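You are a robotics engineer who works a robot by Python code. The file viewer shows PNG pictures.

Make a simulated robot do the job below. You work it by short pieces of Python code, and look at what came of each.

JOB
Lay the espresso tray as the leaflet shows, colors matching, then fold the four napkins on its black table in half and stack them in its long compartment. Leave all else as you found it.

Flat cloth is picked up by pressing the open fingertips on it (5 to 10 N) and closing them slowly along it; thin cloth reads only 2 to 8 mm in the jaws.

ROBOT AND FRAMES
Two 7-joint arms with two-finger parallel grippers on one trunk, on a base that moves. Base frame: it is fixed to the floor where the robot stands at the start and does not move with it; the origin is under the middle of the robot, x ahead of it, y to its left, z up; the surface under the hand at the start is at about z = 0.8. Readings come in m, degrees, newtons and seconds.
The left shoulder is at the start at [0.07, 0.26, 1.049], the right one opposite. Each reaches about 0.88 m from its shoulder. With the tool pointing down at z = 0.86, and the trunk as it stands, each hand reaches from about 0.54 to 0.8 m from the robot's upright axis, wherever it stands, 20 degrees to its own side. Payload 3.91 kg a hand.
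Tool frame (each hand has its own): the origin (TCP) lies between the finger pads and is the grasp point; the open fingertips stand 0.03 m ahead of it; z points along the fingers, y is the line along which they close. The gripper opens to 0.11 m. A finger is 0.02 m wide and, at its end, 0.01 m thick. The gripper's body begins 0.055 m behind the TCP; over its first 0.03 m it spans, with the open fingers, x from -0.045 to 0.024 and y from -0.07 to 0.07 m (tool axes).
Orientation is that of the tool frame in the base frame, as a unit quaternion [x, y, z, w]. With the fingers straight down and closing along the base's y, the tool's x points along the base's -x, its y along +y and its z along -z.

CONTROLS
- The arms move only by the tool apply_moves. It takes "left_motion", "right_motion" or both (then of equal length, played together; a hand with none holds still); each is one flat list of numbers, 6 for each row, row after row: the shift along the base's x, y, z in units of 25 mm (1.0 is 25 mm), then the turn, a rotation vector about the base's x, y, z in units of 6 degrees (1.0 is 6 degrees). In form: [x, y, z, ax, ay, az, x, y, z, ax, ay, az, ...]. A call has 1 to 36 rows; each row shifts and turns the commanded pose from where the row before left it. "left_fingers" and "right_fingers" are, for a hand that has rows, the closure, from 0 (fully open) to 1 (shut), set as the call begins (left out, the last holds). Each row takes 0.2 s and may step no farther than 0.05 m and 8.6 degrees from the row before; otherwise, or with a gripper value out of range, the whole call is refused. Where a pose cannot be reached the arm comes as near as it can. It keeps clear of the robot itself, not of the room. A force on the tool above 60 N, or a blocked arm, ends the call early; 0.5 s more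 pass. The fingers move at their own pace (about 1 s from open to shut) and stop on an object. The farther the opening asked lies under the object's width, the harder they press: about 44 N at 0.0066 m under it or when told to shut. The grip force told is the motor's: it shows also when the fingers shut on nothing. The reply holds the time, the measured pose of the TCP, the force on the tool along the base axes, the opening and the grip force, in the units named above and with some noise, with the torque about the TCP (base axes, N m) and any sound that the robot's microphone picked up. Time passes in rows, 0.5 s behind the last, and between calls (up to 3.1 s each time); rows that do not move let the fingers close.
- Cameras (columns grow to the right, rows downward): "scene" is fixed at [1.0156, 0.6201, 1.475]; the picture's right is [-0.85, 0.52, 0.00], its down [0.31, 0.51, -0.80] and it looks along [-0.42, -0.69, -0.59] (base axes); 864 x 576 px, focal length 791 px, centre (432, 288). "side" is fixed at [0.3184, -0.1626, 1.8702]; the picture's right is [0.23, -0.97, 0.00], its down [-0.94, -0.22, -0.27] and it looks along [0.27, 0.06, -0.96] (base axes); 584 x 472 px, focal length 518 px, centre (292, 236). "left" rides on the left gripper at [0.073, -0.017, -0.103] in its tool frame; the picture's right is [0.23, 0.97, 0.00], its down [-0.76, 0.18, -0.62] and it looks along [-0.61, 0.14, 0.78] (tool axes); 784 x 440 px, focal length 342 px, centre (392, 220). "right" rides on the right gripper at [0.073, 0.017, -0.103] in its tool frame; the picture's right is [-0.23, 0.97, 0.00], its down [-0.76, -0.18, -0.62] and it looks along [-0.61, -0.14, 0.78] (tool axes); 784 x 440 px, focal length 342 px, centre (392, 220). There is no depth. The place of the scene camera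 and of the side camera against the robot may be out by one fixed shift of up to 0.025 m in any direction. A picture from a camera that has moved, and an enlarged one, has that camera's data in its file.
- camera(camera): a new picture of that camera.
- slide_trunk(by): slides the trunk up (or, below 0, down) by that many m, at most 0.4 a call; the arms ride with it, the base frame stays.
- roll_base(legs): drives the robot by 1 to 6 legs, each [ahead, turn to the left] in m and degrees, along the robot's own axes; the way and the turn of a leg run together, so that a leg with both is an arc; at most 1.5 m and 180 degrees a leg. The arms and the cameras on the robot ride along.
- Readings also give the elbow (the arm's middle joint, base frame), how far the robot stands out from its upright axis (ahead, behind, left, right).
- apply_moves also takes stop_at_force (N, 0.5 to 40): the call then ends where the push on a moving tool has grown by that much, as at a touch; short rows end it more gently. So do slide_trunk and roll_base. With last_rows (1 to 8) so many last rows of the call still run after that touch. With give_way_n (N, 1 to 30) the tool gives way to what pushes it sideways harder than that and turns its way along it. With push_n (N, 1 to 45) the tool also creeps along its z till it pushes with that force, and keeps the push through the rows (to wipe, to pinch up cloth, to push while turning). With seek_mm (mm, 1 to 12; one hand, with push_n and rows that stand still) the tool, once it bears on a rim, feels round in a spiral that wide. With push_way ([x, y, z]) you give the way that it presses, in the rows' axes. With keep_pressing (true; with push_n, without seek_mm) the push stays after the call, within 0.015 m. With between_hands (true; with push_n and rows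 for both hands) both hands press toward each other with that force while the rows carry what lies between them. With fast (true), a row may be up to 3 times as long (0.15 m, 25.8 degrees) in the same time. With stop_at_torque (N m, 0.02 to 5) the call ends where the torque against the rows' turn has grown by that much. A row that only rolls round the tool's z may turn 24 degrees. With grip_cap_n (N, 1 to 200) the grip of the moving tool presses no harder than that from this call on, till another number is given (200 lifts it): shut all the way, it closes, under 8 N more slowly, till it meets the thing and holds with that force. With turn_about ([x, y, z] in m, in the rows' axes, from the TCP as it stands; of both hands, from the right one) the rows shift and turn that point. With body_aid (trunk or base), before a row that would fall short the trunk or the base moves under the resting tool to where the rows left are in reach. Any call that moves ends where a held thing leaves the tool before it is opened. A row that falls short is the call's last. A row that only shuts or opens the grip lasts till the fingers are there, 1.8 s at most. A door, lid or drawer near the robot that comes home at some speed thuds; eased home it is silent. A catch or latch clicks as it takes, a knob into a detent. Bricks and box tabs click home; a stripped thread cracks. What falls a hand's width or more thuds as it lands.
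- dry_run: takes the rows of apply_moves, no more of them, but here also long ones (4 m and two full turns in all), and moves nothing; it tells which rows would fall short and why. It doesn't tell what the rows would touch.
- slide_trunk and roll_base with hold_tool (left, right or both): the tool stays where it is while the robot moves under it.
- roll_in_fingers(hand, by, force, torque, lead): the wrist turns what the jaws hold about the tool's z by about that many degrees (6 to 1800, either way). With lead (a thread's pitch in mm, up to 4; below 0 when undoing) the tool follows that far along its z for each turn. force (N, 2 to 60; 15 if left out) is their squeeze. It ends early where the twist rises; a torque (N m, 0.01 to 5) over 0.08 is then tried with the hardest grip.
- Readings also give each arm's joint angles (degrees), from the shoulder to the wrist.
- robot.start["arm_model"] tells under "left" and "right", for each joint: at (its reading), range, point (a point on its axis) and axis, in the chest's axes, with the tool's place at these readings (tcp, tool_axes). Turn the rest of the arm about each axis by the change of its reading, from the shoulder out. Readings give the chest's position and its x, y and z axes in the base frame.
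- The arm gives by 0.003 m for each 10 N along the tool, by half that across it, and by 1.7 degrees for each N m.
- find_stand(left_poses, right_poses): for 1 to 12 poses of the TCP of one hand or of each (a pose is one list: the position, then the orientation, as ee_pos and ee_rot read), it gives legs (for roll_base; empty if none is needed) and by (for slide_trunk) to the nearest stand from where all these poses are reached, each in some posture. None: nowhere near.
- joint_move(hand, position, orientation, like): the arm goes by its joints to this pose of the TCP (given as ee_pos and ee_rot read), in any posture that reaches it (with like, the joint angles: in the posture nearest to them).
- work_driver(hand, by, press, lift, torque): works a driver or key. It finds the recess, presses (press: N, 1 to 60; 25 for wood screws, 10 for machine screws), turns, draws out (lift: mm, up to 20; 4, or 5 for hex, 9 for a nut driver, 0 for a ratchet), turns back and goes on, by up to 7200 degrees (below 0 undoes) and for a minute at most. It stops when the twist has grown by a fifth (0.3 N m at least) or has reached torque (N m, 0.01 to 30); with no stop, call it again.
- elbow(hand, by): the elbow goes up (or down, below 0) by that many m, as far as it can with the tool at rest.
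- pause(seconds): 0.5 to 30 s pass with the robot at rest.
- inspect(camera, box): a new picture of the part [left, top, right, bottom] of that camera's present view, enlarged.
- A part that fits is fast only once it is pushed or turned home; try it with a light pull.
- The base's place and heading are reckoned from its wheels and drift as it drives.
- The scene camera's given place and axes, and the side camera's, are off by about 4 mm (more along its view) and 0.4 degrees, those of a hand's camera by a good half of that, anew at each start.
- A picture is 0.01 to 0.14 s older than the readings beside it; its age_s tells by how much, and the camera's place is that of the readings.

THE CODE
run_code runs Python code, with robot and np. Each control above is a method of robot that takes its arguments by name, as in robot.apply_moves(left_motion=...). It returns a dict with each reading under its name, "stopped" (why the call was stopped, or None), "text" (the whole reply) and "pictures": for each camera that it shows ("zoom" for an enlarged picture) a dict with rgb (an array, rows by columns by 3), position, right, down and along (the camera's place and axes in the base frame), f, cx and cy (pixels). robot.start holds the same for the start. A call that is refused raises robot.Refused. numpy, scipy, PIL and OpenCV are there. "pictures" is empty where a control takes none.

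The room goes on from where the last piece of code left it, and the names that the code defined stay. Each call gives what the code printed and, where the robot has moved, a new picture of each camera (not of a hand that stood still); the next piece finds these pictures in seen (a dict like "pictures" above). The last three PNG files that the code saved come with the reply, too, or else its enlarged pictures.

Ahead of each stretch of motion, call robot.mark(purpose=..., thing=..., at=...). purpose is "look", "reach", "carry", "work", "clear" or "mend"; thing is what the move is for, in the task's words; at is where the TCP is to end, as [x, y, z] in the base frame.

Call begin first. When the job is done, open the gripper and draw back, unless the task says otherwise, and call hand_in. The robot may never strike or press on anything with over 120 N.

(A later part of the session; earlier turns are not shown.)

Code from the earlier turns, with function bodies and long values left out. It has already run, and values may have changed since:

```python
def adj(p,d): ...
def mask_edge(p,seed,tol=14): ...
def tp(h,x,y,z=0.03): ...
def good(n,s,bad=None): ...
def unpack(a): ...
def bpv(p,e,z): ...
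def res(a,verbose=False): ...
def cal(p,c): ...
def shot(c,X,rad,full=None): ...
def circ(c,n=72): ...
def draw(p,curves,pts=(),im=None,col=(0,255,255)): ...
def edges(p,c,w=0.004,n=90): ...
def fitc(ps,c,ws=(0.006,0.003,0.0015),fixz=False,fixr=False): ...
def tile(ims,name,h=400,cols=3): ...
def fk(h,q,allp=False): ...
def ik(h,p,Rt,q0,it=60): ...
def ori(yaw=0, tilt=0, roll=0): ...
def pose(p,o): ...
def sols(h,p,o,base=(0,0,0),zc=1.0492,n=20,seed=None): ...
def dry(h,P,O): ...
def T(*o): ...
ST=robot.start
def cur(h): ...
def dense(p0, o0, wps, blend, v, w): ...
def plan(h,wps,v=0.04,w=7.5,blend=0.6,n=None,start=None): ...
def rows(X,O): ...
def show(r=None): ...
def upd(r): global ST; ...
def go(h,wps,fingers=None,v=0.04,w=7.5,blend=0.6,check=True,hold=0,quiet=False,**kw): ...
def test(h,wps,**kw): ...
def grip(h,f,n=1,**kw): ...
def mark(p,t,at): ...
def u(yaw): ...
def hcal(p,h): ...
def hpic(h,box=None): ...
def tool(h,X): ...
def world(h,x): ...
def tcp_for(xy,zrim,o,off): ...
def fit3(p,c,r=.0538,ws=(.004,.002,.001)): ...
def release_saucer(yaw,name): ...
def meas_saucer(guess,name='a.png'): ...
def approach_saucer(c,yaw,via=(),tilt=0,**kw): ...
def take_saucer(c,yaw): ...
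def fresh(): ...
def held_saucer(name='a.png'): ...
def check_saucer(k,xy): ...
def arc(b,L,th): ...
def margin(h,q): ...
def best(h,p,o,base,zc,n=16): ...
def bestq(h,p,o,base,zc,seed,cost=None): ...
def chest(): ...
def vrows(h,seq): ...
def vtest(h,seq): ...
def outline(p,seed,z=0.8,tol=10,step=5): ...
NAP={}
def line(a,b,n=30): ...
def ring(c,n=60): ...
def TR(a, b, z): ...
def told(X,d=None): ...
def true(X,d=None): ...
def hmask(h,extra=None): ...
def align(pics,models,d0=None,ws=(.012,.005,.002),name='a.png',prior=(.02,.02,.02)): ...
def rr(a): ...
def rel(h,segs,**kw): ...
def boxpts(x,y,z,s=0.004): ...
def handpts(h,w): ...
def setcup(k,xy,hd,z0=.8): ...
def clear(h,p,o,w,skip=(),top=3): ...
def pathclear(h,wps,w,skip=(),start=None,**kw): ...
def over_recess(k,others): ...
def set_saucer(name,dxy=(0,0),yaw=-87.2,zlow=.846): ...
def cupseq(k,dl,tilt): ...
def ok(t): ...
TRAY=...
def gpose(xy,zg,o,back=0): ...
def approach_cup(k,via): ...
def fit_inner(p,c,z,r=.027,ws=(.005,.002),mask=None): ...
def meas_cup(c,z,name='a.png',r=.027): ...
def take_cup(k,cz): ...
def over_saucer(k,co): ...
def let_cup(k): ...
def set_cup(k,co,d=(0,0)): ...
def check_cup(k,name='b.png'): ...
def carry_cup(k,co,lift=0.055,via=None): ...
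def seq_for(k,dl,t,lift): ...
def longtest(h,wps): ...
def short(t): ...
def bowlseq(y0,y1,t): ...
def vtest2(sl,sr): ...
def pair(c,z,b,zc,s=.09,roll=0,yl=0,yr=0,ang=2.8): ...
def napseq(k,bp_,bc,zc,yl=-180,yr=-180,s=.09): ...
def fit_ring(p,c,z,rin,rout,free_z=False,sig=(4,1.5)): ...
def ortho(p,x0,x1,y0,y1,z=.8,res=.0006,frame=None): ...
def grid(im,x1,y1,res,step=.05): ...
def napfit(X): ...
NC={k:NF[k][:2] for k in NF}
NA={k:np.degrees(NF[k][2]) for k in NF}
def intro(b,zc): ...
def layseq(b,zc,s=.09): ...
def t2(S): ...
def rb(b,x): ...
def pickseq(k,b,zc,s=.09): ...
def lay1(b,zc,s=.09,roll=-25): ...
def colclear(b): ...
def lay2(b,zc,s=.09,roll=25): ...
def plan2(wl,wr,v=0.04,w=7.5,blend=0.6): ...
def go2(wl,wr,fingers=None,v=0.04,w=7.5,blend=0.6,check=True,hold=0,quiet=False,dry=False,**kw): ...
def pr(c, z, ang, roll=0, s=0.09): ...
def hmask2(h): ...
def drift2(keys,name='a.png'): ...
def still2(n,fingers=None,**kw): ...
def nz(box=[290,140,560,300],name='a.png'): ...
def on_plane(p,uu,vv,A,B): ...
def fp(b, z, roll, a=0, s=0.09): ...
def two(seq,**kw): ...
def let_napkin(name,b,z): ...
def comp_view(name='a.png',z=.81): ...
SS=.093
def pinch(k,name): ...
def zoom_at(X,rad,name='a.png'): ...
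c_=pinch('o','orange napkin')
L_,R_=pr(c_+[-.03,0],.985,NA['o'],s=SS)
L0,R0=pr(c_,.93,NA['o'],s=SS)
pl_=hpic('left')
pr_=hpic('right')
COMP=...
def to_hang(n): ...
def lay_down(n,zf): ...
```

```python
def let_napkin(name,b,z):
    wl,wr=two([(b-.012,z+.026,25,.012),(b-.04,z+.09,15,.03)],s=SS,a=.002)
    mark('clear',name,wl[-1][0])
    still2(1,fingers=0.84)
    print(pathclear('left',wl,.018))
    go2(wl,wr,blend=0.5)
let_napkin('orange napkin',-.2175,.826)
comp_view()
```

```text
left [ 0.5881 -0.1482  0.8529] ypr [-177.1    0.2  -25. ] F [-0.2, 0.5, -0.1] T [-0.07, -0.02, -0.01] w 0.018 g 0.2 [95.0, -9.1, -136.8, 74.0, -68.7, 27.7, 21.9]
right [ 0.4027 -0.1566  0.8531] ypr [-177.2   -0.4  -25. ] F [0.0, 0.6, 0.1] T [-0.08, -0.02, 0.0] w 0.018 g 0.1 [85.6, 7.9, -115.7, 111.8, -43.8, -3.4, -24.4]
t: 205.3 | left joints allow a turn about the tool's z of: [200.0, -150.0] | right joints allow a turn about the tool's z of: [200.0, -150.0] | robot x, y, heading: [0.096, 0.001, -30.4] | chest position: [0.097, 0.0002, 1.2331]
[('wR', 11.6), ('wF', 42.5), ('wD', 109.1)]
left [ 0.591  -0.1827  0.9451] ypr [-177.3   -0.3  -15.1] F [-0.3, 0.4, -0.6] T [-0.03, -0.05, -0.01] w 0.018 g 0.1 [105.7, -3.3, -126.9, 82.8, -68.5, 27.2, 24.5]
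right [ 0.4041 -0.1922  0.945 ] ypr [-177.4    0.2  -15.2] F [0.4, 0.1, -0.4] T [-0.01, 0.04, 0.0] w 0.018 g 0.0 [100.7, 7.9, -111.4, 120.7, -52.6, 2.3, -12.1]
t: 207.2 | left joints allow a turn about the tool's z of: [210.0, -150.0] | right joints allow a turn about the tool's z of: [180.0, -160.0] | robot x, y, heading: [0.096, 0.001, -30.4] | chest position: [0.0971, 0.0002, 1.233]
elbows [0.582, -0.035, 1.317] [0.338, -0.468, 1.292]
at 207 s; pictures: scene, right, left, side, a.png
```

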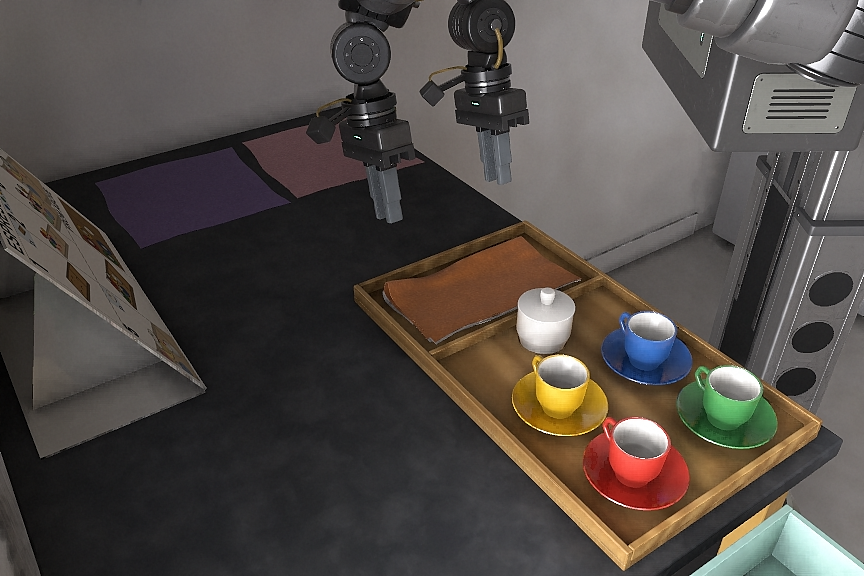

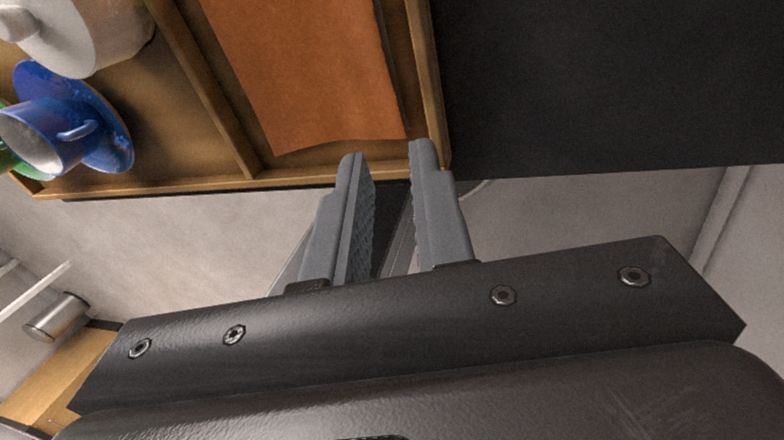

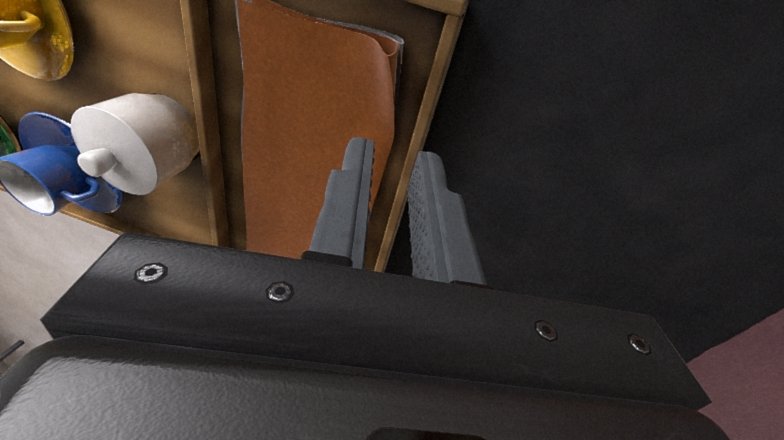

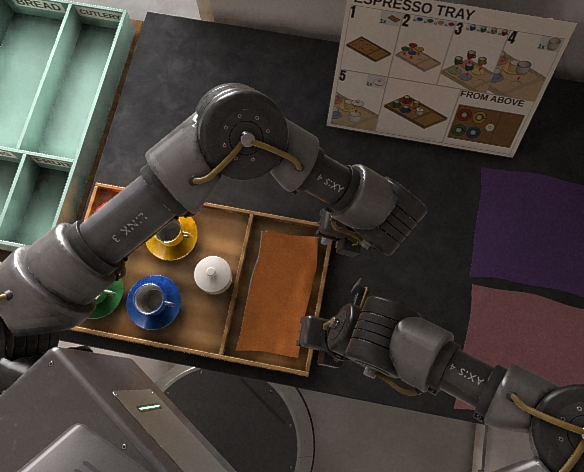

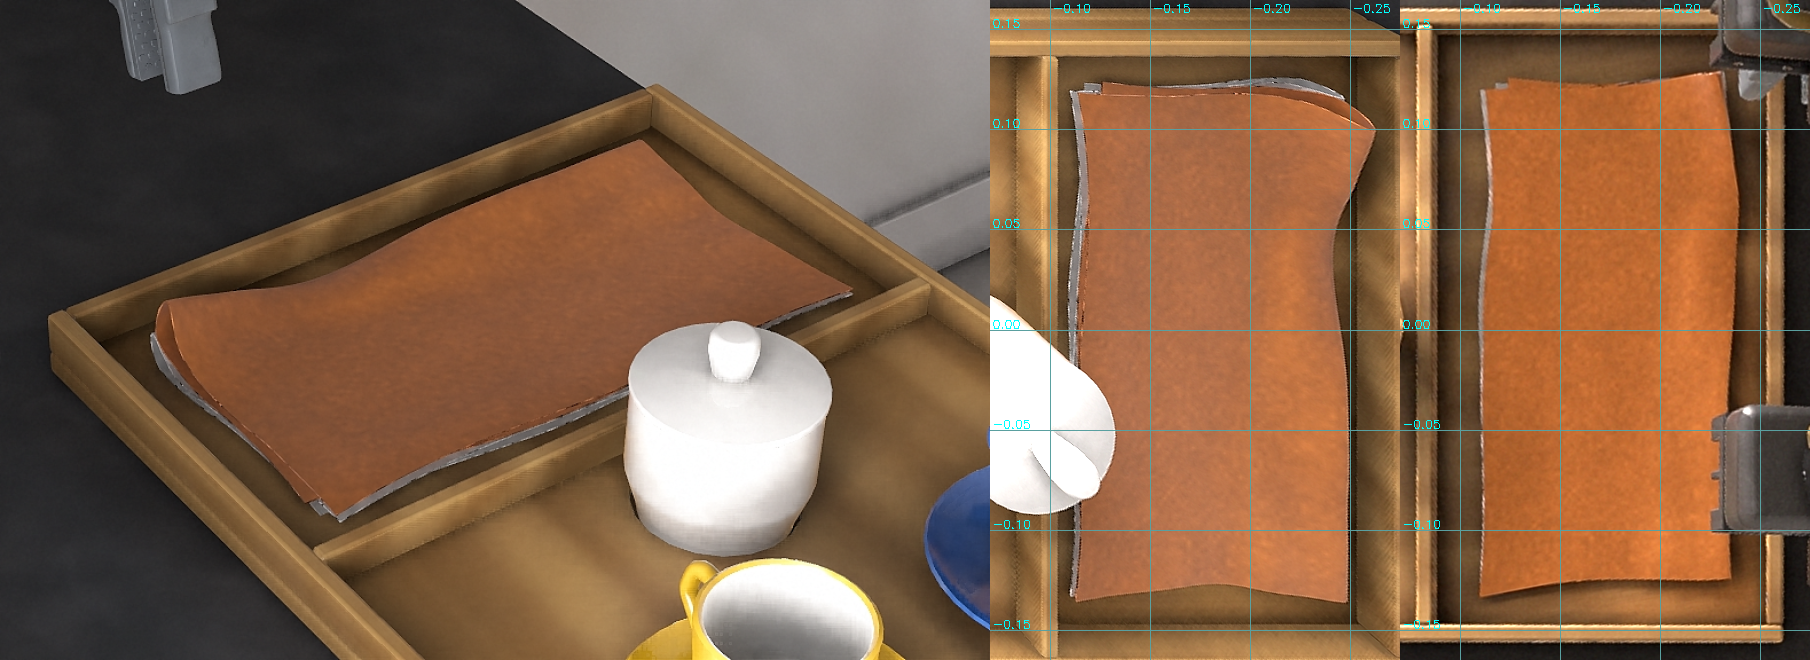

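```python
bC=tuple(ST['robot x, y, heading']);ZC=ST['chest position'][2]
def full(k,b,zc=None,lay=True,bl=None):
    zc=zc or ZC;bl=bl or bC
    S=[]
    def add(P,bb): S.append(((P[0][0],P[0][1],bb,zc),(P[1][0],P[1][1],bb,zc)))
    add(pr(NC[k],.885,NA[k],s=SS),b);add(pr(NC[k],.826,NA[k],s=SS),b);add(pr(NC[k],.93,NA[k],s=SS),b);add(pr(NC[k]+[-.03,0],.985,NA[k],s=SS),b)
    if lay:
        for x in [(-.2,.96,18),(-.114,.955,25),(-.114,.93,25),(-.172,.88,25),(-.2175,.828,25),(-.2575,.92,15)]:
            add(fp(*x,s=SS,a=.002),bl)
    return S
for L,th in [(.15,-35),(.15,-30),(.18,-30),(.18,-25),(.2,-20),(.13,-30),(.12,-35),(.1,-35),(.15,-25),(.15,-20),(.1,-25)]:
    b=arc(bC,L,th);print(L,th,np.round(b,3),colclear(b),t2(full('p',b)))
```

```text
0.15 -35 [  0.195  -0.109 -65.4  ] (np.float64(0.056), np.float64(0.133)) ok
0.15 -30 [  0.2    -0.105 -60.4  ] (np.float64(0.059), np.float64(0.128)) ok
0.18 -30 [  0.221  -0.126 -60.4  ] (np.float64(0.04), np.float64(0.142)) ok
0.18 -25 [  0.227  -0.121 -55.4  ] (np.float64(0.042), np.float64(0.136)) ok
0.2 -20 [  0.248  -0.128 -50.4  ] (np.float64(0.031), np.float64(0.139)) ok
0.13 -30 [  0.186  -0.091 -60.4  ] (np.float64(0.073), np.float64(0.119)) ok
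0.12 -35 [  0.175  -0.087 -65.4  ] (np.float64(0.075), np.float64(0.119)) ok
0.1 -35 [  0.162  -0.072 -65.4  ] (np.float64(0.087), np.float64(0.11)) ok
0.15 -25 [  0.205  -0.1   -55.4  ] (np.float64(0.063), np.float64(0.122)) ok
0.15 -20 [  0.21   -0.096 -50.4  ] (np.float64(0.067), np.float64(0.116)) left row 1, 2, 3, 4 (row 1: joint 2, 3 at its end; short by 0.012 m and 1.0 degrees
0.1 -25 [  0.169  -0.067 -55.4  ] (np.float64(0.098), np.float64(0.103)) left row 1, 2, 3, 4 (row 1: joint 3 at its end; short by 0.022 m and 3.0 degrees
at 207 s; pictures: scene, side
```

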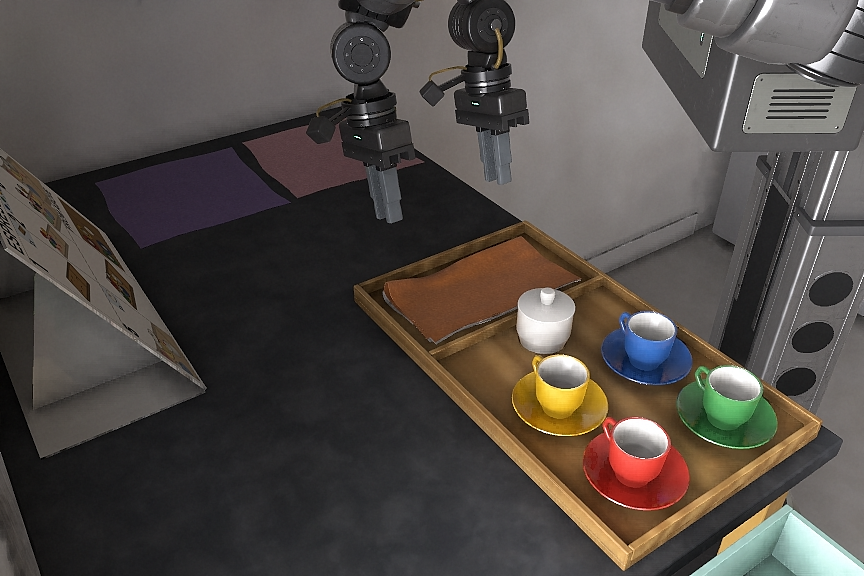

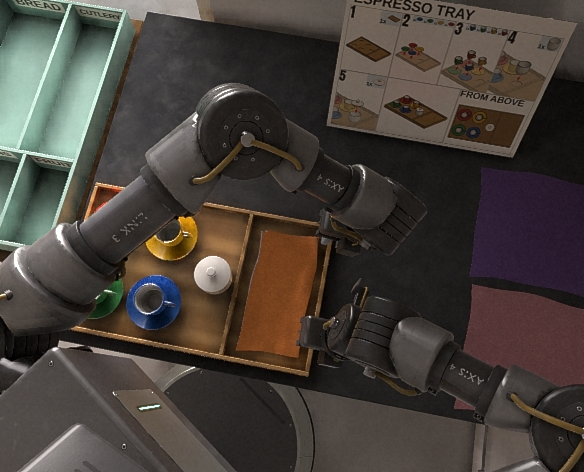

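```python
for L,th in [(.16,-28)]:
    b=arc(bC,L,th);print(L,th,np.round(b,3),[colclear(arc(bC,L*t,th*t))[0] for t in (0,.25,.5,.75,1)],t2(full('p',b)))
for x in (.24,.27,.29):
  for y in (-.16,-.22,-.28):
    for h in (-30,-40,-50):
        b=(x,y,h);print(b,colclear(b)[0],t2(full('v',b))[:150])
```

```text
0.16 -28 [  0.209  -0.11  -58.4  ] [np.float64(0.215), np.float64(0.169), np.float64(0.127), np.float64(0.088), np.float64(0.054)] ok
(0.24, -0.16, -30) 0.08 left row 1, 2, 3, 4, 5 (row 1: joint 2, 3 at its end; short by 0.148 m and 8.0 degrees
(0.24, -0.16, -40) 0.06 left row 1, 2, 3, 4, 5 (row 1: joint 3 at its end; short by 0.091 m and 7.0 degrees || rightrow 1, 2, 3, 4 (row 1: the arm would meet the other arm; s
(0.24, -0.16, -50) 0.041 left row 1, 2, 3, 4 (row 1: joint 3 at its end; short by 0.03 m and 3.0 degrees
(0.24, -0.22, -30) 0.083 left row 1, 2, 3, 4, 5 (row 1: joint 2, 3 at its end; short by 0.087 m and 5.0 degrees
(0.24, -0.22, -40) 0.064 left row 1, 2, 3 (row 1: joint 3 at its end; short by 0.022 m and 1.0 degrees
(0.24, -0.22, -50) 0.044 rightrow 2 (row 2: joint 2 at its end; short by 0.004 m and 0.0 degrees
(0.24, -0.28, -30) 0.087 left row 1, 2, 3 (row 1: joint 3 at its end; short by 0.023 m and 2.0 degrees
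(0.24, -0.28, -40) 0.067 ok
(0.24, -0.28, -50) 0.048 rightrow 2 (row 2: joint 2 at its end; short by 0.011 m and 0.0 degrees
(0.27, -0.16, -30) 0.05 left row 1, 2, 3, 4, 5 (row 1: joint 2, 3 at its end; short by 0.133 m and 7.0 degrees
(0.27, -0.16, -40) 0.03 left row 1, 2, 3, 4 (row 1: joint 3 at its end; short by 0.067 m and 4.0 degrees
(0.27, -0.16, -50) 0.011 left row 2, 3 (row 2: joint 3 at its end; short by 0.059 m and 0.0 degrees
(0.27, -0.22, -30) 0.053 left row 1, 2, 3, 4 (row 1: joint 2, 3 at its end; short by 0.065 m and 4.0 degrees
(0.27, -0.22, -40) 0.034 left row 2, 3 (row 2: joint 3 at its end; short by 0.04 m and 0.0 degrees
(0.27, -0.22, -50) 0.014 ok
(0.27, -0.28, -30) 0.057 left row 2 (row 2: joint 3 at its end; short by 0.037 m and 0.0 degrees
(0.27, -0.28, -40) 0.037 ok
(0.27, -0.28, -50) 0.018 ok
(0.29, -0.16, -30) 0.03 left row 1, 2, 3, 4, 5 (row 1: joint 2, 3 at its end; short by 0.125 m and 6.0 degrees
(0.29, -0.16, -40) 0.01 left row 1, 2, 3, 4 (row 1: joint 3 at its end; short by 0.058 m and 4.0 degrees
(0.29, -0.16, -50) -0.009 left row 2 (row 2: joint 3 at its end; short by 0.011 m and 0.0 degrees
(0.29, -0.22, -30) 0.033 left row 1, 2, 3, 4 (row 1: joint 2, 3 at its end; short by 0.054 m and 4.0 degrees
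(0.29, -0.22, -40) 0.014 ok
(0.29, -0.22, -50) -0.006 ok
(0.29, -0.28, -30) 0.037 ok
(0.29, -0.28, -40) 0.017 ok
(0.29, -0.28, -50) -0.002 ok
at 207 s; pictures: scene, side
```

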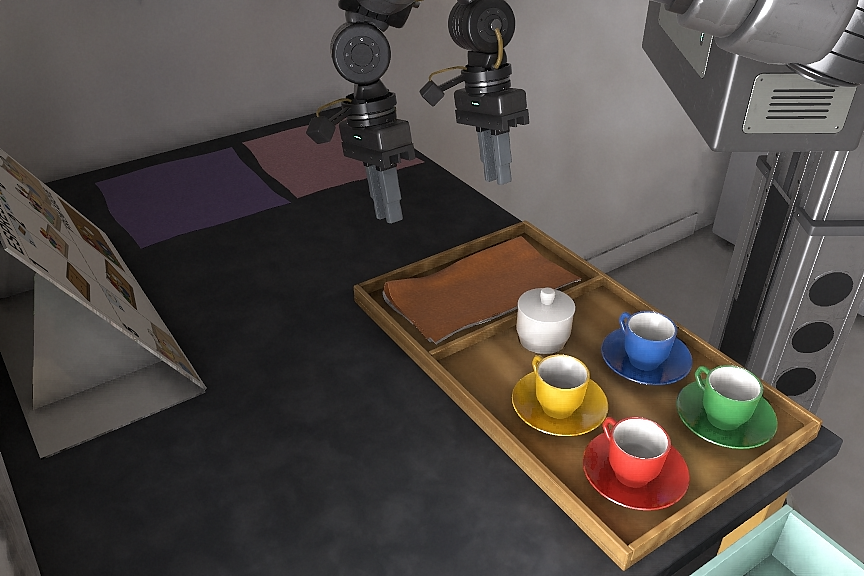

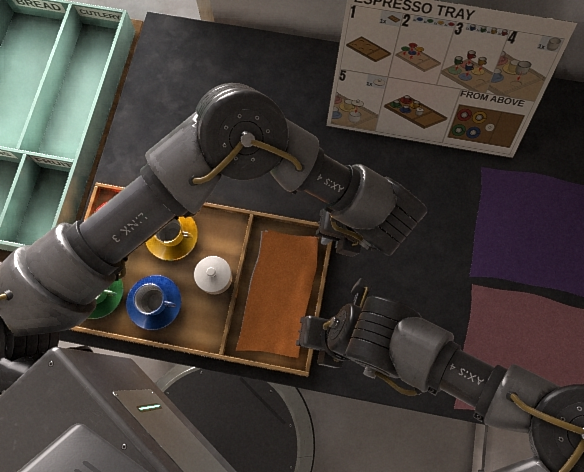

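```python
L_,R_=pr(NC['p'],.885,NA['p'],s=SS)
mark('reach','pink napkin',L_[0])
r=upd(robot.roll_base(legs=[[.16,-28]]));show(r);print(r['left_elbow'],r['right_elbow'])
assert not r['stopped']
go2([L_],[R_],v=.035,dry=True)
go2([L_],[R_],fingers=0.59,v=.035)
DR=drift2('pv')
```

```text
left [ 0.5625 -0.5011  0.9456] ypr [155.   -0.2 -14.9] F [0.2, 0.7, -0.3] T [-0.09, 0.02, -0.01] w 0.018 g 0.1 [105.7, -3.2, -126.8, 82.9, -68.5, 27.0, 24.6]
right [ 0.3934 -0.422   0.9453] ypr [154.9   0.1 -14.7] F [0.1, 0.0, 0.3] T [-0.02, 0.01, -0.01] w 0.018 g 0.2 [100.8, 7.5, -111.3, 120.5, -52.9, 2.5, -11.8]
t: 209.7 | robot x, y, heading: [0.2145, -0.1081, -57.9] | chest position: [0.2106, -0.1089, 1.233]
[0.624, -0.3669, 1.317] [0.207, -0.635, 1.293]
8 rows; every row is in reach
left [ 0.5736 -0.6103  0.8847] ypr [179.7  -0.1  -0.1] F [0.0, 0.2, 0.4] T [-0.03, 0.01, 0.0] w 0.045 g 0.0 [93.7, -7.1, -126.0, 54.9, -60.8, 23.3, 34.5]
right [ 0.3879 -0.6094  0.8852] ypr [179.5  -0.   -0.3] F [-0.3, 0.0, 0.2] T [-0.03, -0.05, 0.0] w 0.045 g 0.1 [100.7, 9.2, -127.2, 95.3, -53.6, 7.9, -62.6]
t: 211.6 | left joints allow a turn about the tool's z of: [220.0, -160.0] | right joints allow a turn about the tool's z of: [240.0, -110.0] | robot x, y, heading: [0.2145, -0.1081, -57.9] | chest position: [0.2103, -0.1096, 1.2321]
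elbows [0.605, -0.385, 1.238] [0.194, -0.643, 1.284]
drift mm,mm,deg [0.3 3. ] 0.05 n 84 med 0.21
drift mm,mm,deg [-4.1  6.1] 0.43 n 43 med 0.36
drift mm,mm,deg [-1.6  3.1] 0.22 n 115 med 0.27
at 212 s; pictures: scene, right, left, side, a.png
```

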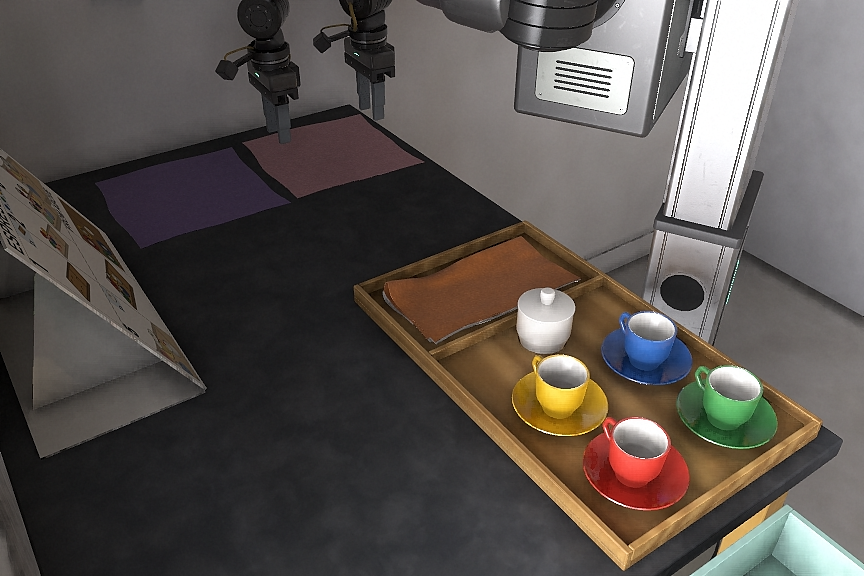

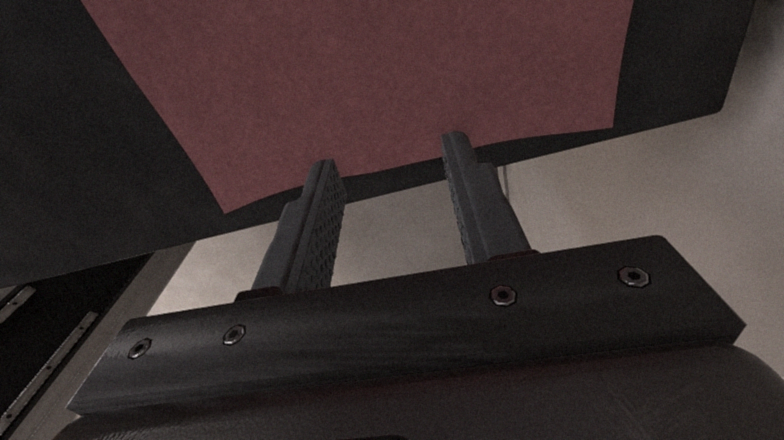

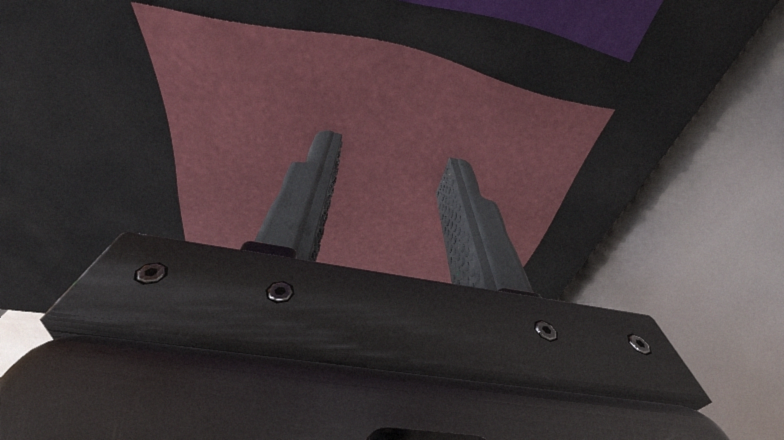

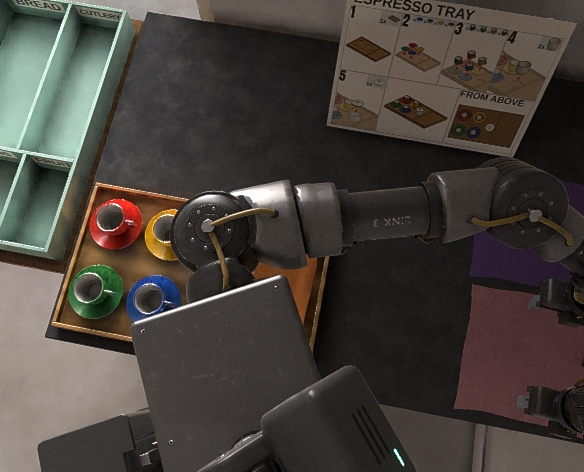

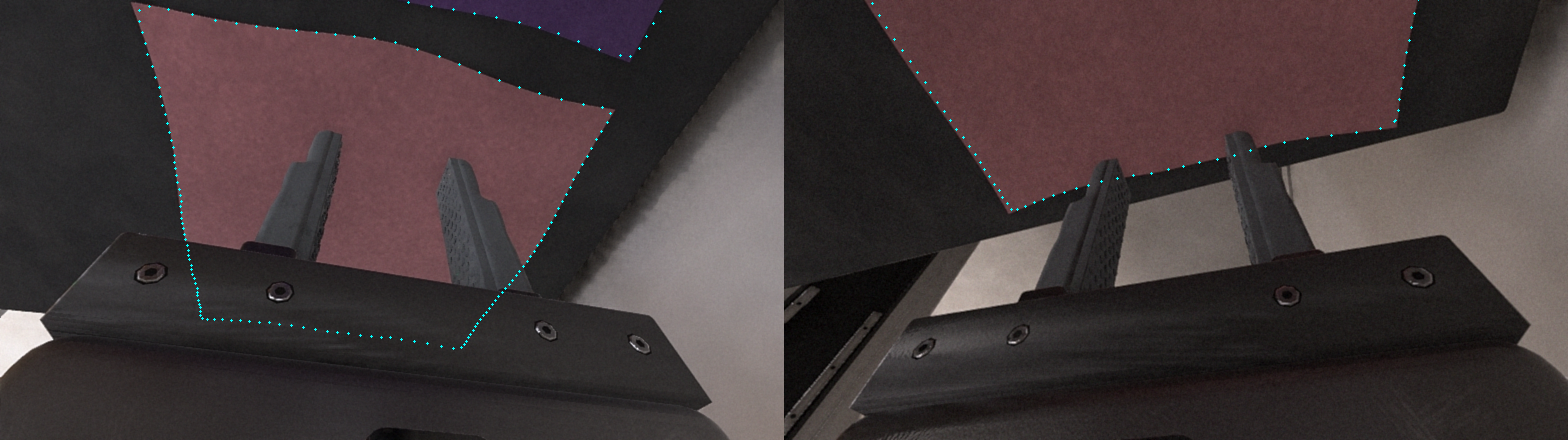

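```python
c_=pinch('p','pink napkin')
```

```text
[('leaflet', 239.5), ('wR', 363.3), ('wF', 371.8)]
left [ 0.5763 -0.6073  0.8309] ypr [-180.     0.5    0. ] F [-0.1, -0.2, 7.0] T [0.05, -0.03, 0.0] w 0.045 g 0.1 [86.7, -8.4, -126.9, 48.2, -59.4, 20.4, 31.4]
right [ 0.3905 -0.6069  0.831 ] ypr [-179.9    0.1    0.1] F [-0.3, -1.5, 7.8] T [0.13, 0.05, -0.01] w 0.045 g 0.1 [92.8, 8.3, -126.5, 89.7, -53.9, 2.8, -66.6]
t: 214.3 | left joints allow a turn about the tool's z of: [220.0, -170.0] | right joints allow a turn about the tool's z of: [250.0, -110.0] | robot x, y, heading: [0.2146, -0.1083, -57.9] | chest position: [0.2099, -0.1087, 1.2329]
left [ 0.5765 -0.6068  0.8309] ypr [179.8   0.1  -0. ] F [-1.3, 1.1, 6.4] T [0.03, -0.02, 0.0] w 0.002 g 22.7 [86.7, -8.3, -126.7, 48.1, -59.4, 20.5, 31.0]
right [ 0.3907 -0.6056  0.8309] ypr [-179.9    0.1    0.1] F [0.2, 0.4, 6.8] T [0.03, -0.06, -0.02] w 0.002 g 22.9 [92.7, 8.3, -126.4, 89.9, -53.9, 2.7, -66.5]
t: 217.9 | left joints allow a turn about the tool's z of: [220.0, -170.0] | right joints allow a turn about the tool's z of: [250.0, -110.0] | robot x, y, heading: [0.2146, -0.1082, -57.9] | chest position: [0.2099, -0.1084, 1.2329]
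at 218 s; pictures: scene, right, left, side
```

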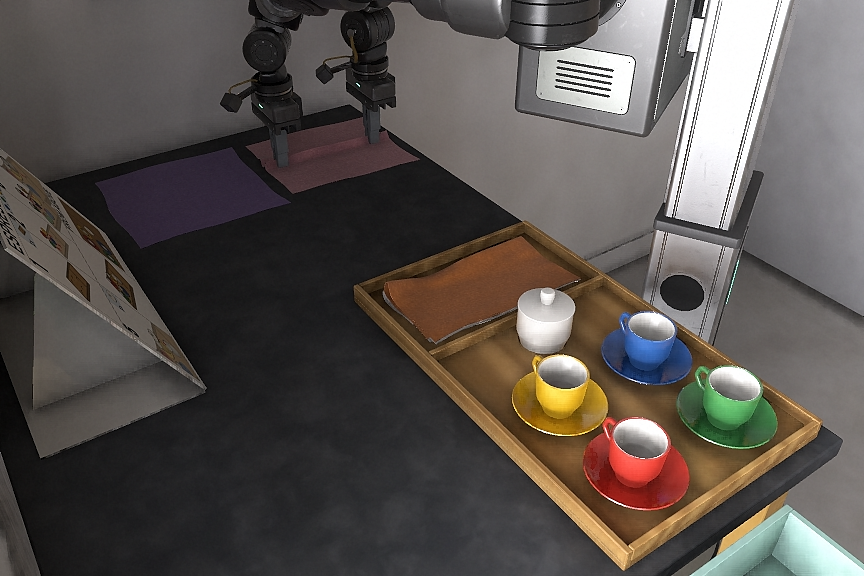

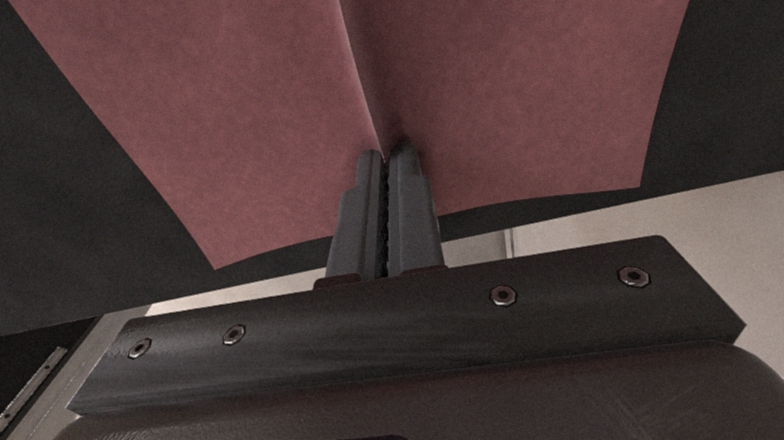

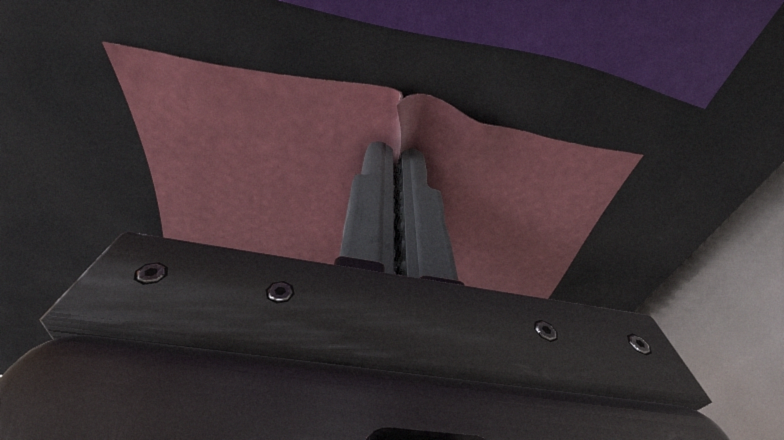

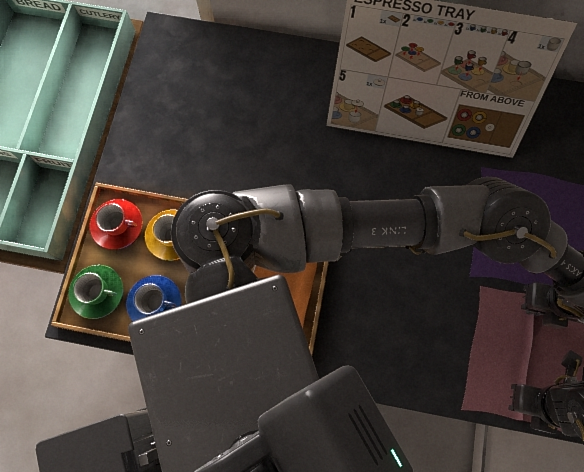

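```python
k='p'
L0,R0=pr(c_,.93,NA[k],s=SS); L_,R_=pr(c_+[-.025,.01],.995,NA[k],s=SS)
mark('work','pink napkin',L_[0])
go2([(*L0,.018),(*L_,.022)],[(*R0,.018),(*R_,.022)])
nz([180,40,440,240],'a.png')
```

```text
left [ 0.5517 -0.5977  0.9911] ypr [179.8   0.1  -0. ] F [-0.5, 0.3, 0.0] T [-0.05, 0.05, 0.0] w 0.002 g 22.3 [103.4, -3.5, -114.6, 65.9, -72.0, 22.4, 37.9]
right [ 0.3653 -0.5984  0.9919] ypr [179.7  -0.2   0. ] F [0.5, -0.2, -0.3] T [0.0, -0.05, 0.0] w 0.002 g 22.9 [111.0, 15.1, -118.2, 106.5, -63.2, 13.5, -58.3]
t: 220.5 | left joints allow a turn about the tool's z of: [230.0, -140.0] | right joints allow a turn about the tool's z of: [230.0, -120.0] | robot x, y, heading: [0.2146, -0.1082, -57.9] | chest position: [0.2105, -0.1097, 1.2328]
elbows [0.62, -0.371, 1.308] [0.152, -0.644, 1.353]
at 221 s; pictures: scene, right, left, side, a.png
```

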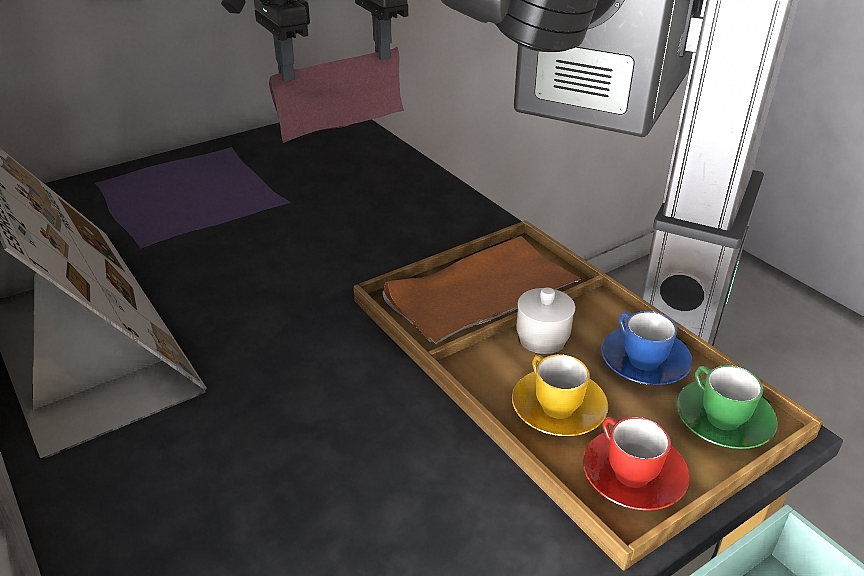

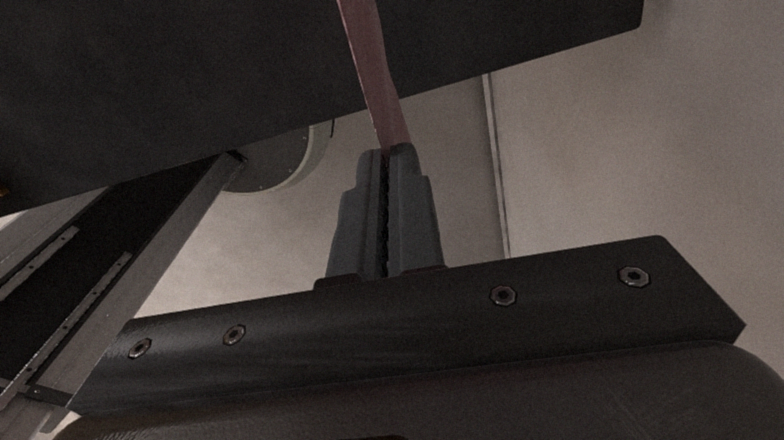

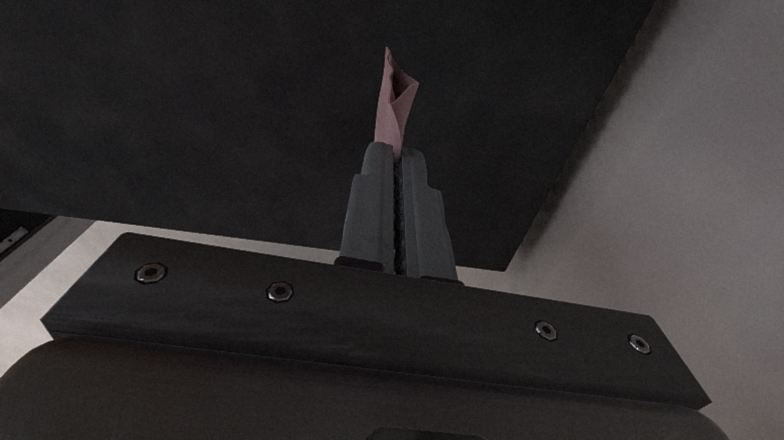

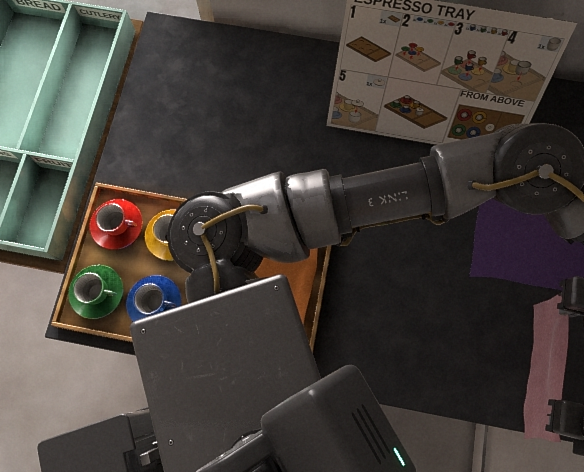

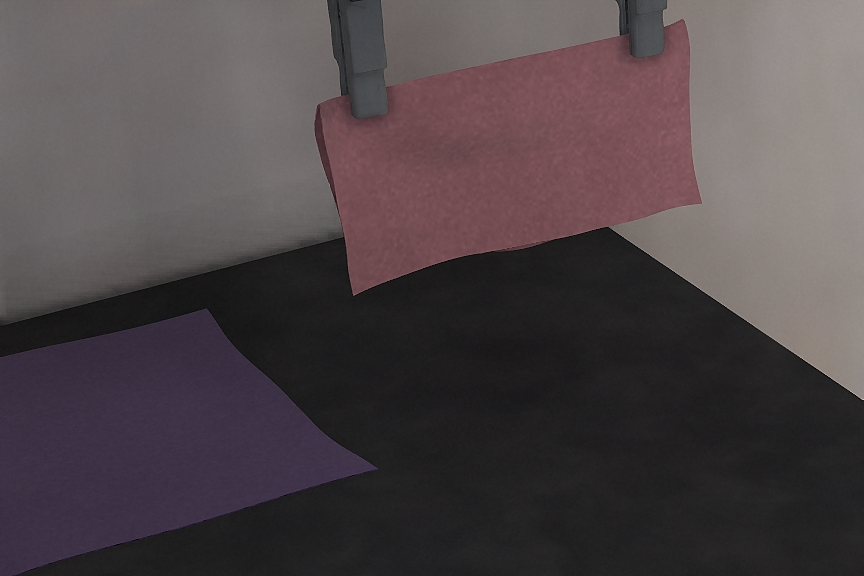

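```python
mark('carry','pink napkin',fp(-.2175,.830,25,a=.002,s=SS)[0][0])
r=upd(robot.roll_base(legs=[[-.16,28]]));show(r);print(r['left_elbow'],r['right_elbow'])
print(type(TRAY),len(TRAY),type(COMP),len(COMP))
```

```text
left [ 0.6298 -0.2708  0.9913] ypr [-152.1    0.1   -0.1] F [-0.1, 0.2, 0.3] T [-0.09, 0.06, -0.02] w 0.002 g 22.7 [103.4, -3.5, -114.5, 65.7, -72.1, 22.5, 37.8]
right [ 0.4658 -0.3588  0.9916] ypr [-152.3   -0.3   -0.1] F [0.3, 0.1, 0.1] T [0.01, -0.05, -0.03] w 0.002 g 22.4 [111.0, 15.1, -118.2, 106.4, -63.2, 13.5, -58.3]
t: 224.2 | robot x, y, heading: [0.0998, -0.0007, -30.1] | chest position: [0.099, -0.0006, 1.2328]
[0.583, -0.038, 1.308] [0.299, -0.499, 1.353]
<class 'list'> 4 <class 'list'> 4
at 224 s; pictures: scene, right, left, side
```

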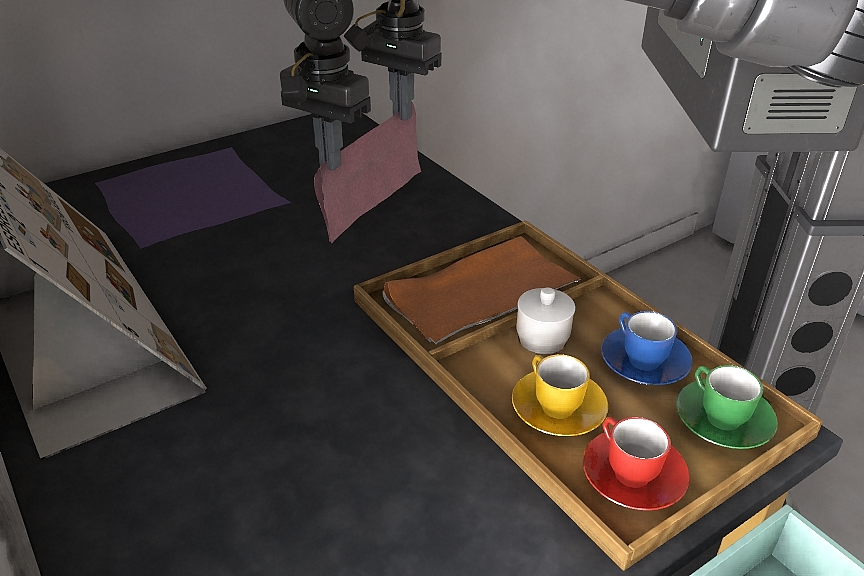

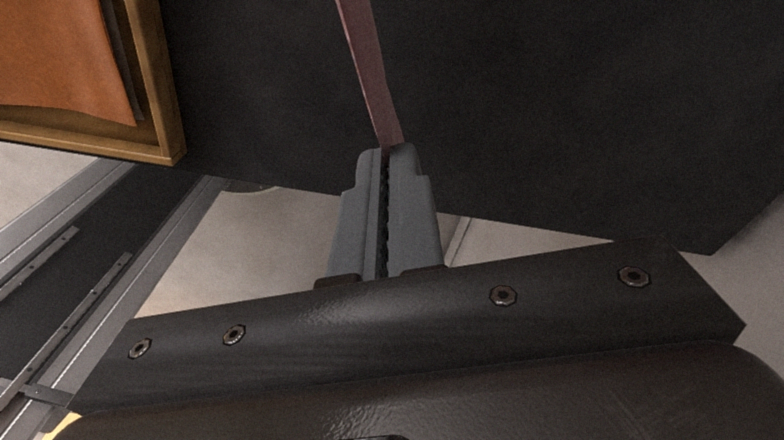

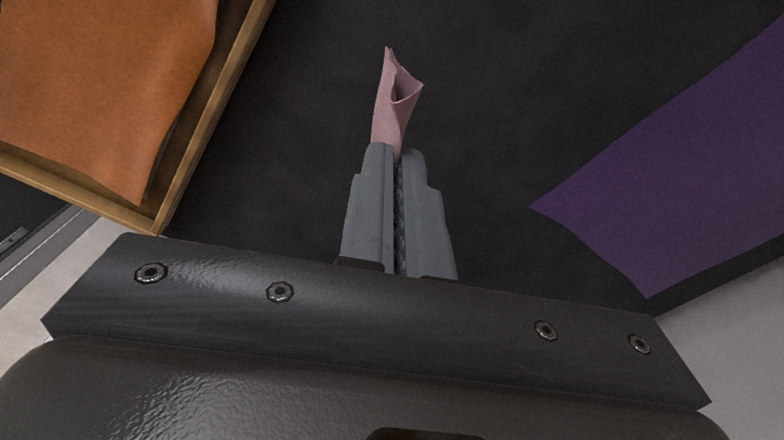

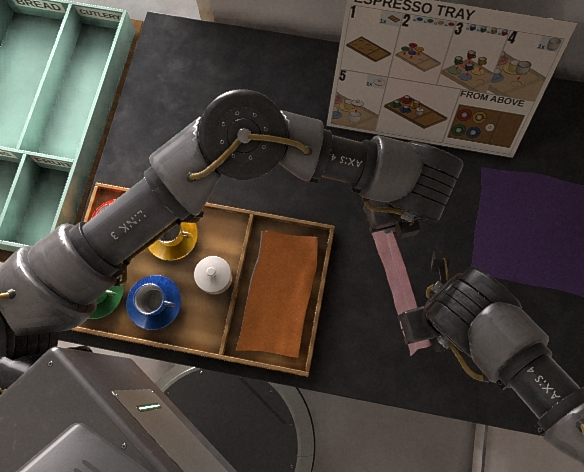

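```python
pl_,pr_=hpic('left'),hpic('right')
for nm,M in(('v',[NAP['v']]),('TRAY',TRAY),('COMP',COMP),('all',[NAP['v']]+TRAY+COMP)):
    print(nm)
    try: d=align([(pl_,hmask2('left')),(pr_,hmask2('right'))],M,d0=(0,.002,0),prior=(.02,.02,.005),ws=(.005,.003,.002),name='a.png' if nm=='all' else None)
    except Exception as e:print(e)
```

```text
v
drift mm,mm,deg [0.8 4.1] 0.2 n 102 med 0.28
TRAY
drift mm,mm,deg [0.6 2.7] 0.05 n 50 med 0.22
COMP
drift mm,mm,deg [0.8 2.4] -0.42 n 49 med 0.72
all
drift mm,mm,deg [0.  3.4] 0.31 n 194 med 0.38
at 227 s; pictures: a.png
```

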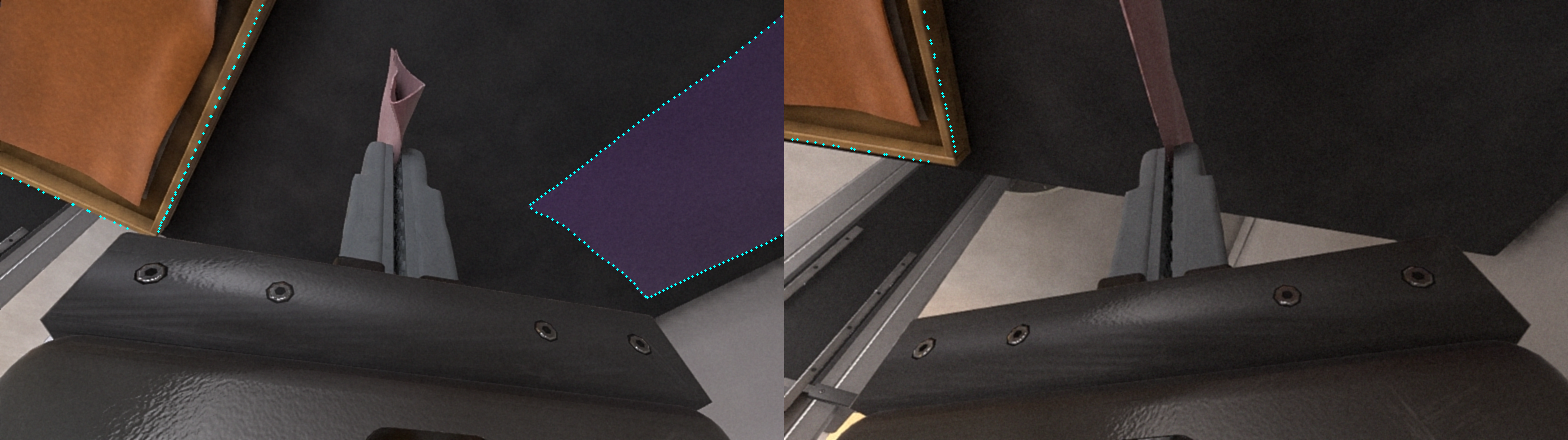

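```python
DR=np.array([.0006,.003,np.radians(.1)])
def to_hang(n):
    h=.003*n
    wl,wr=two([(-.215,.958+h,16,.028),(-.114,.951+h,25,.02),(-.114,.927+h,25,.012)],s=SS,a=.002)
    print(pathclear('left',wl,.002),pathclear('right',wr,.002))
    go2(wl,wr,v=.03,blend=0.8)
to_hang(2)
nz([340,130,620,375],'a.png')
```

```text
[('bowl', 93.5), ('wD', 107.2), ('knob', 108.0), ('wF', 133.8)] [('bowl', 91.4), ('knob', 105.4), ('wD', 107.2), ('wR', 134.7)]
left [ 0.584  -0.0431  0.9611] ypr [-177.1    0.1  -24.8] F [-0.1, 0.8, 0.4] T [-0.15, 0.0, 0.01] w 0.002 g 23.0 [109.3, 9.4, -127.4, 106.9, -73.8, 23.2, 31.0]
right [ 0.3982 -0.0522  0.9606] ypr [-177.1   -0.1  -25. ] F [0.0, 0.2, 0.2] T [-0.08, -0.04, -0.01] w 0.002 g 22.6 [94.8, -5.1, -102.1, 117.8, -51.8, -1.1, -1.2]
t: 230.2 | left joints allow a turn about the tool's z of: [200.0, -140.0] | right joints allow a turn about the tool's z of: [170.0, -170.0] | robot x, y, heading: [0.0998, -0.0007, -30.1] | chest position: [0.0989, 0.0002, 1.2326]
elbows [0.622, 0.042, 1.34] [0.385, -0.391, 1.258]
at 231 s; pictures: scene, right, left, side, a.png
```

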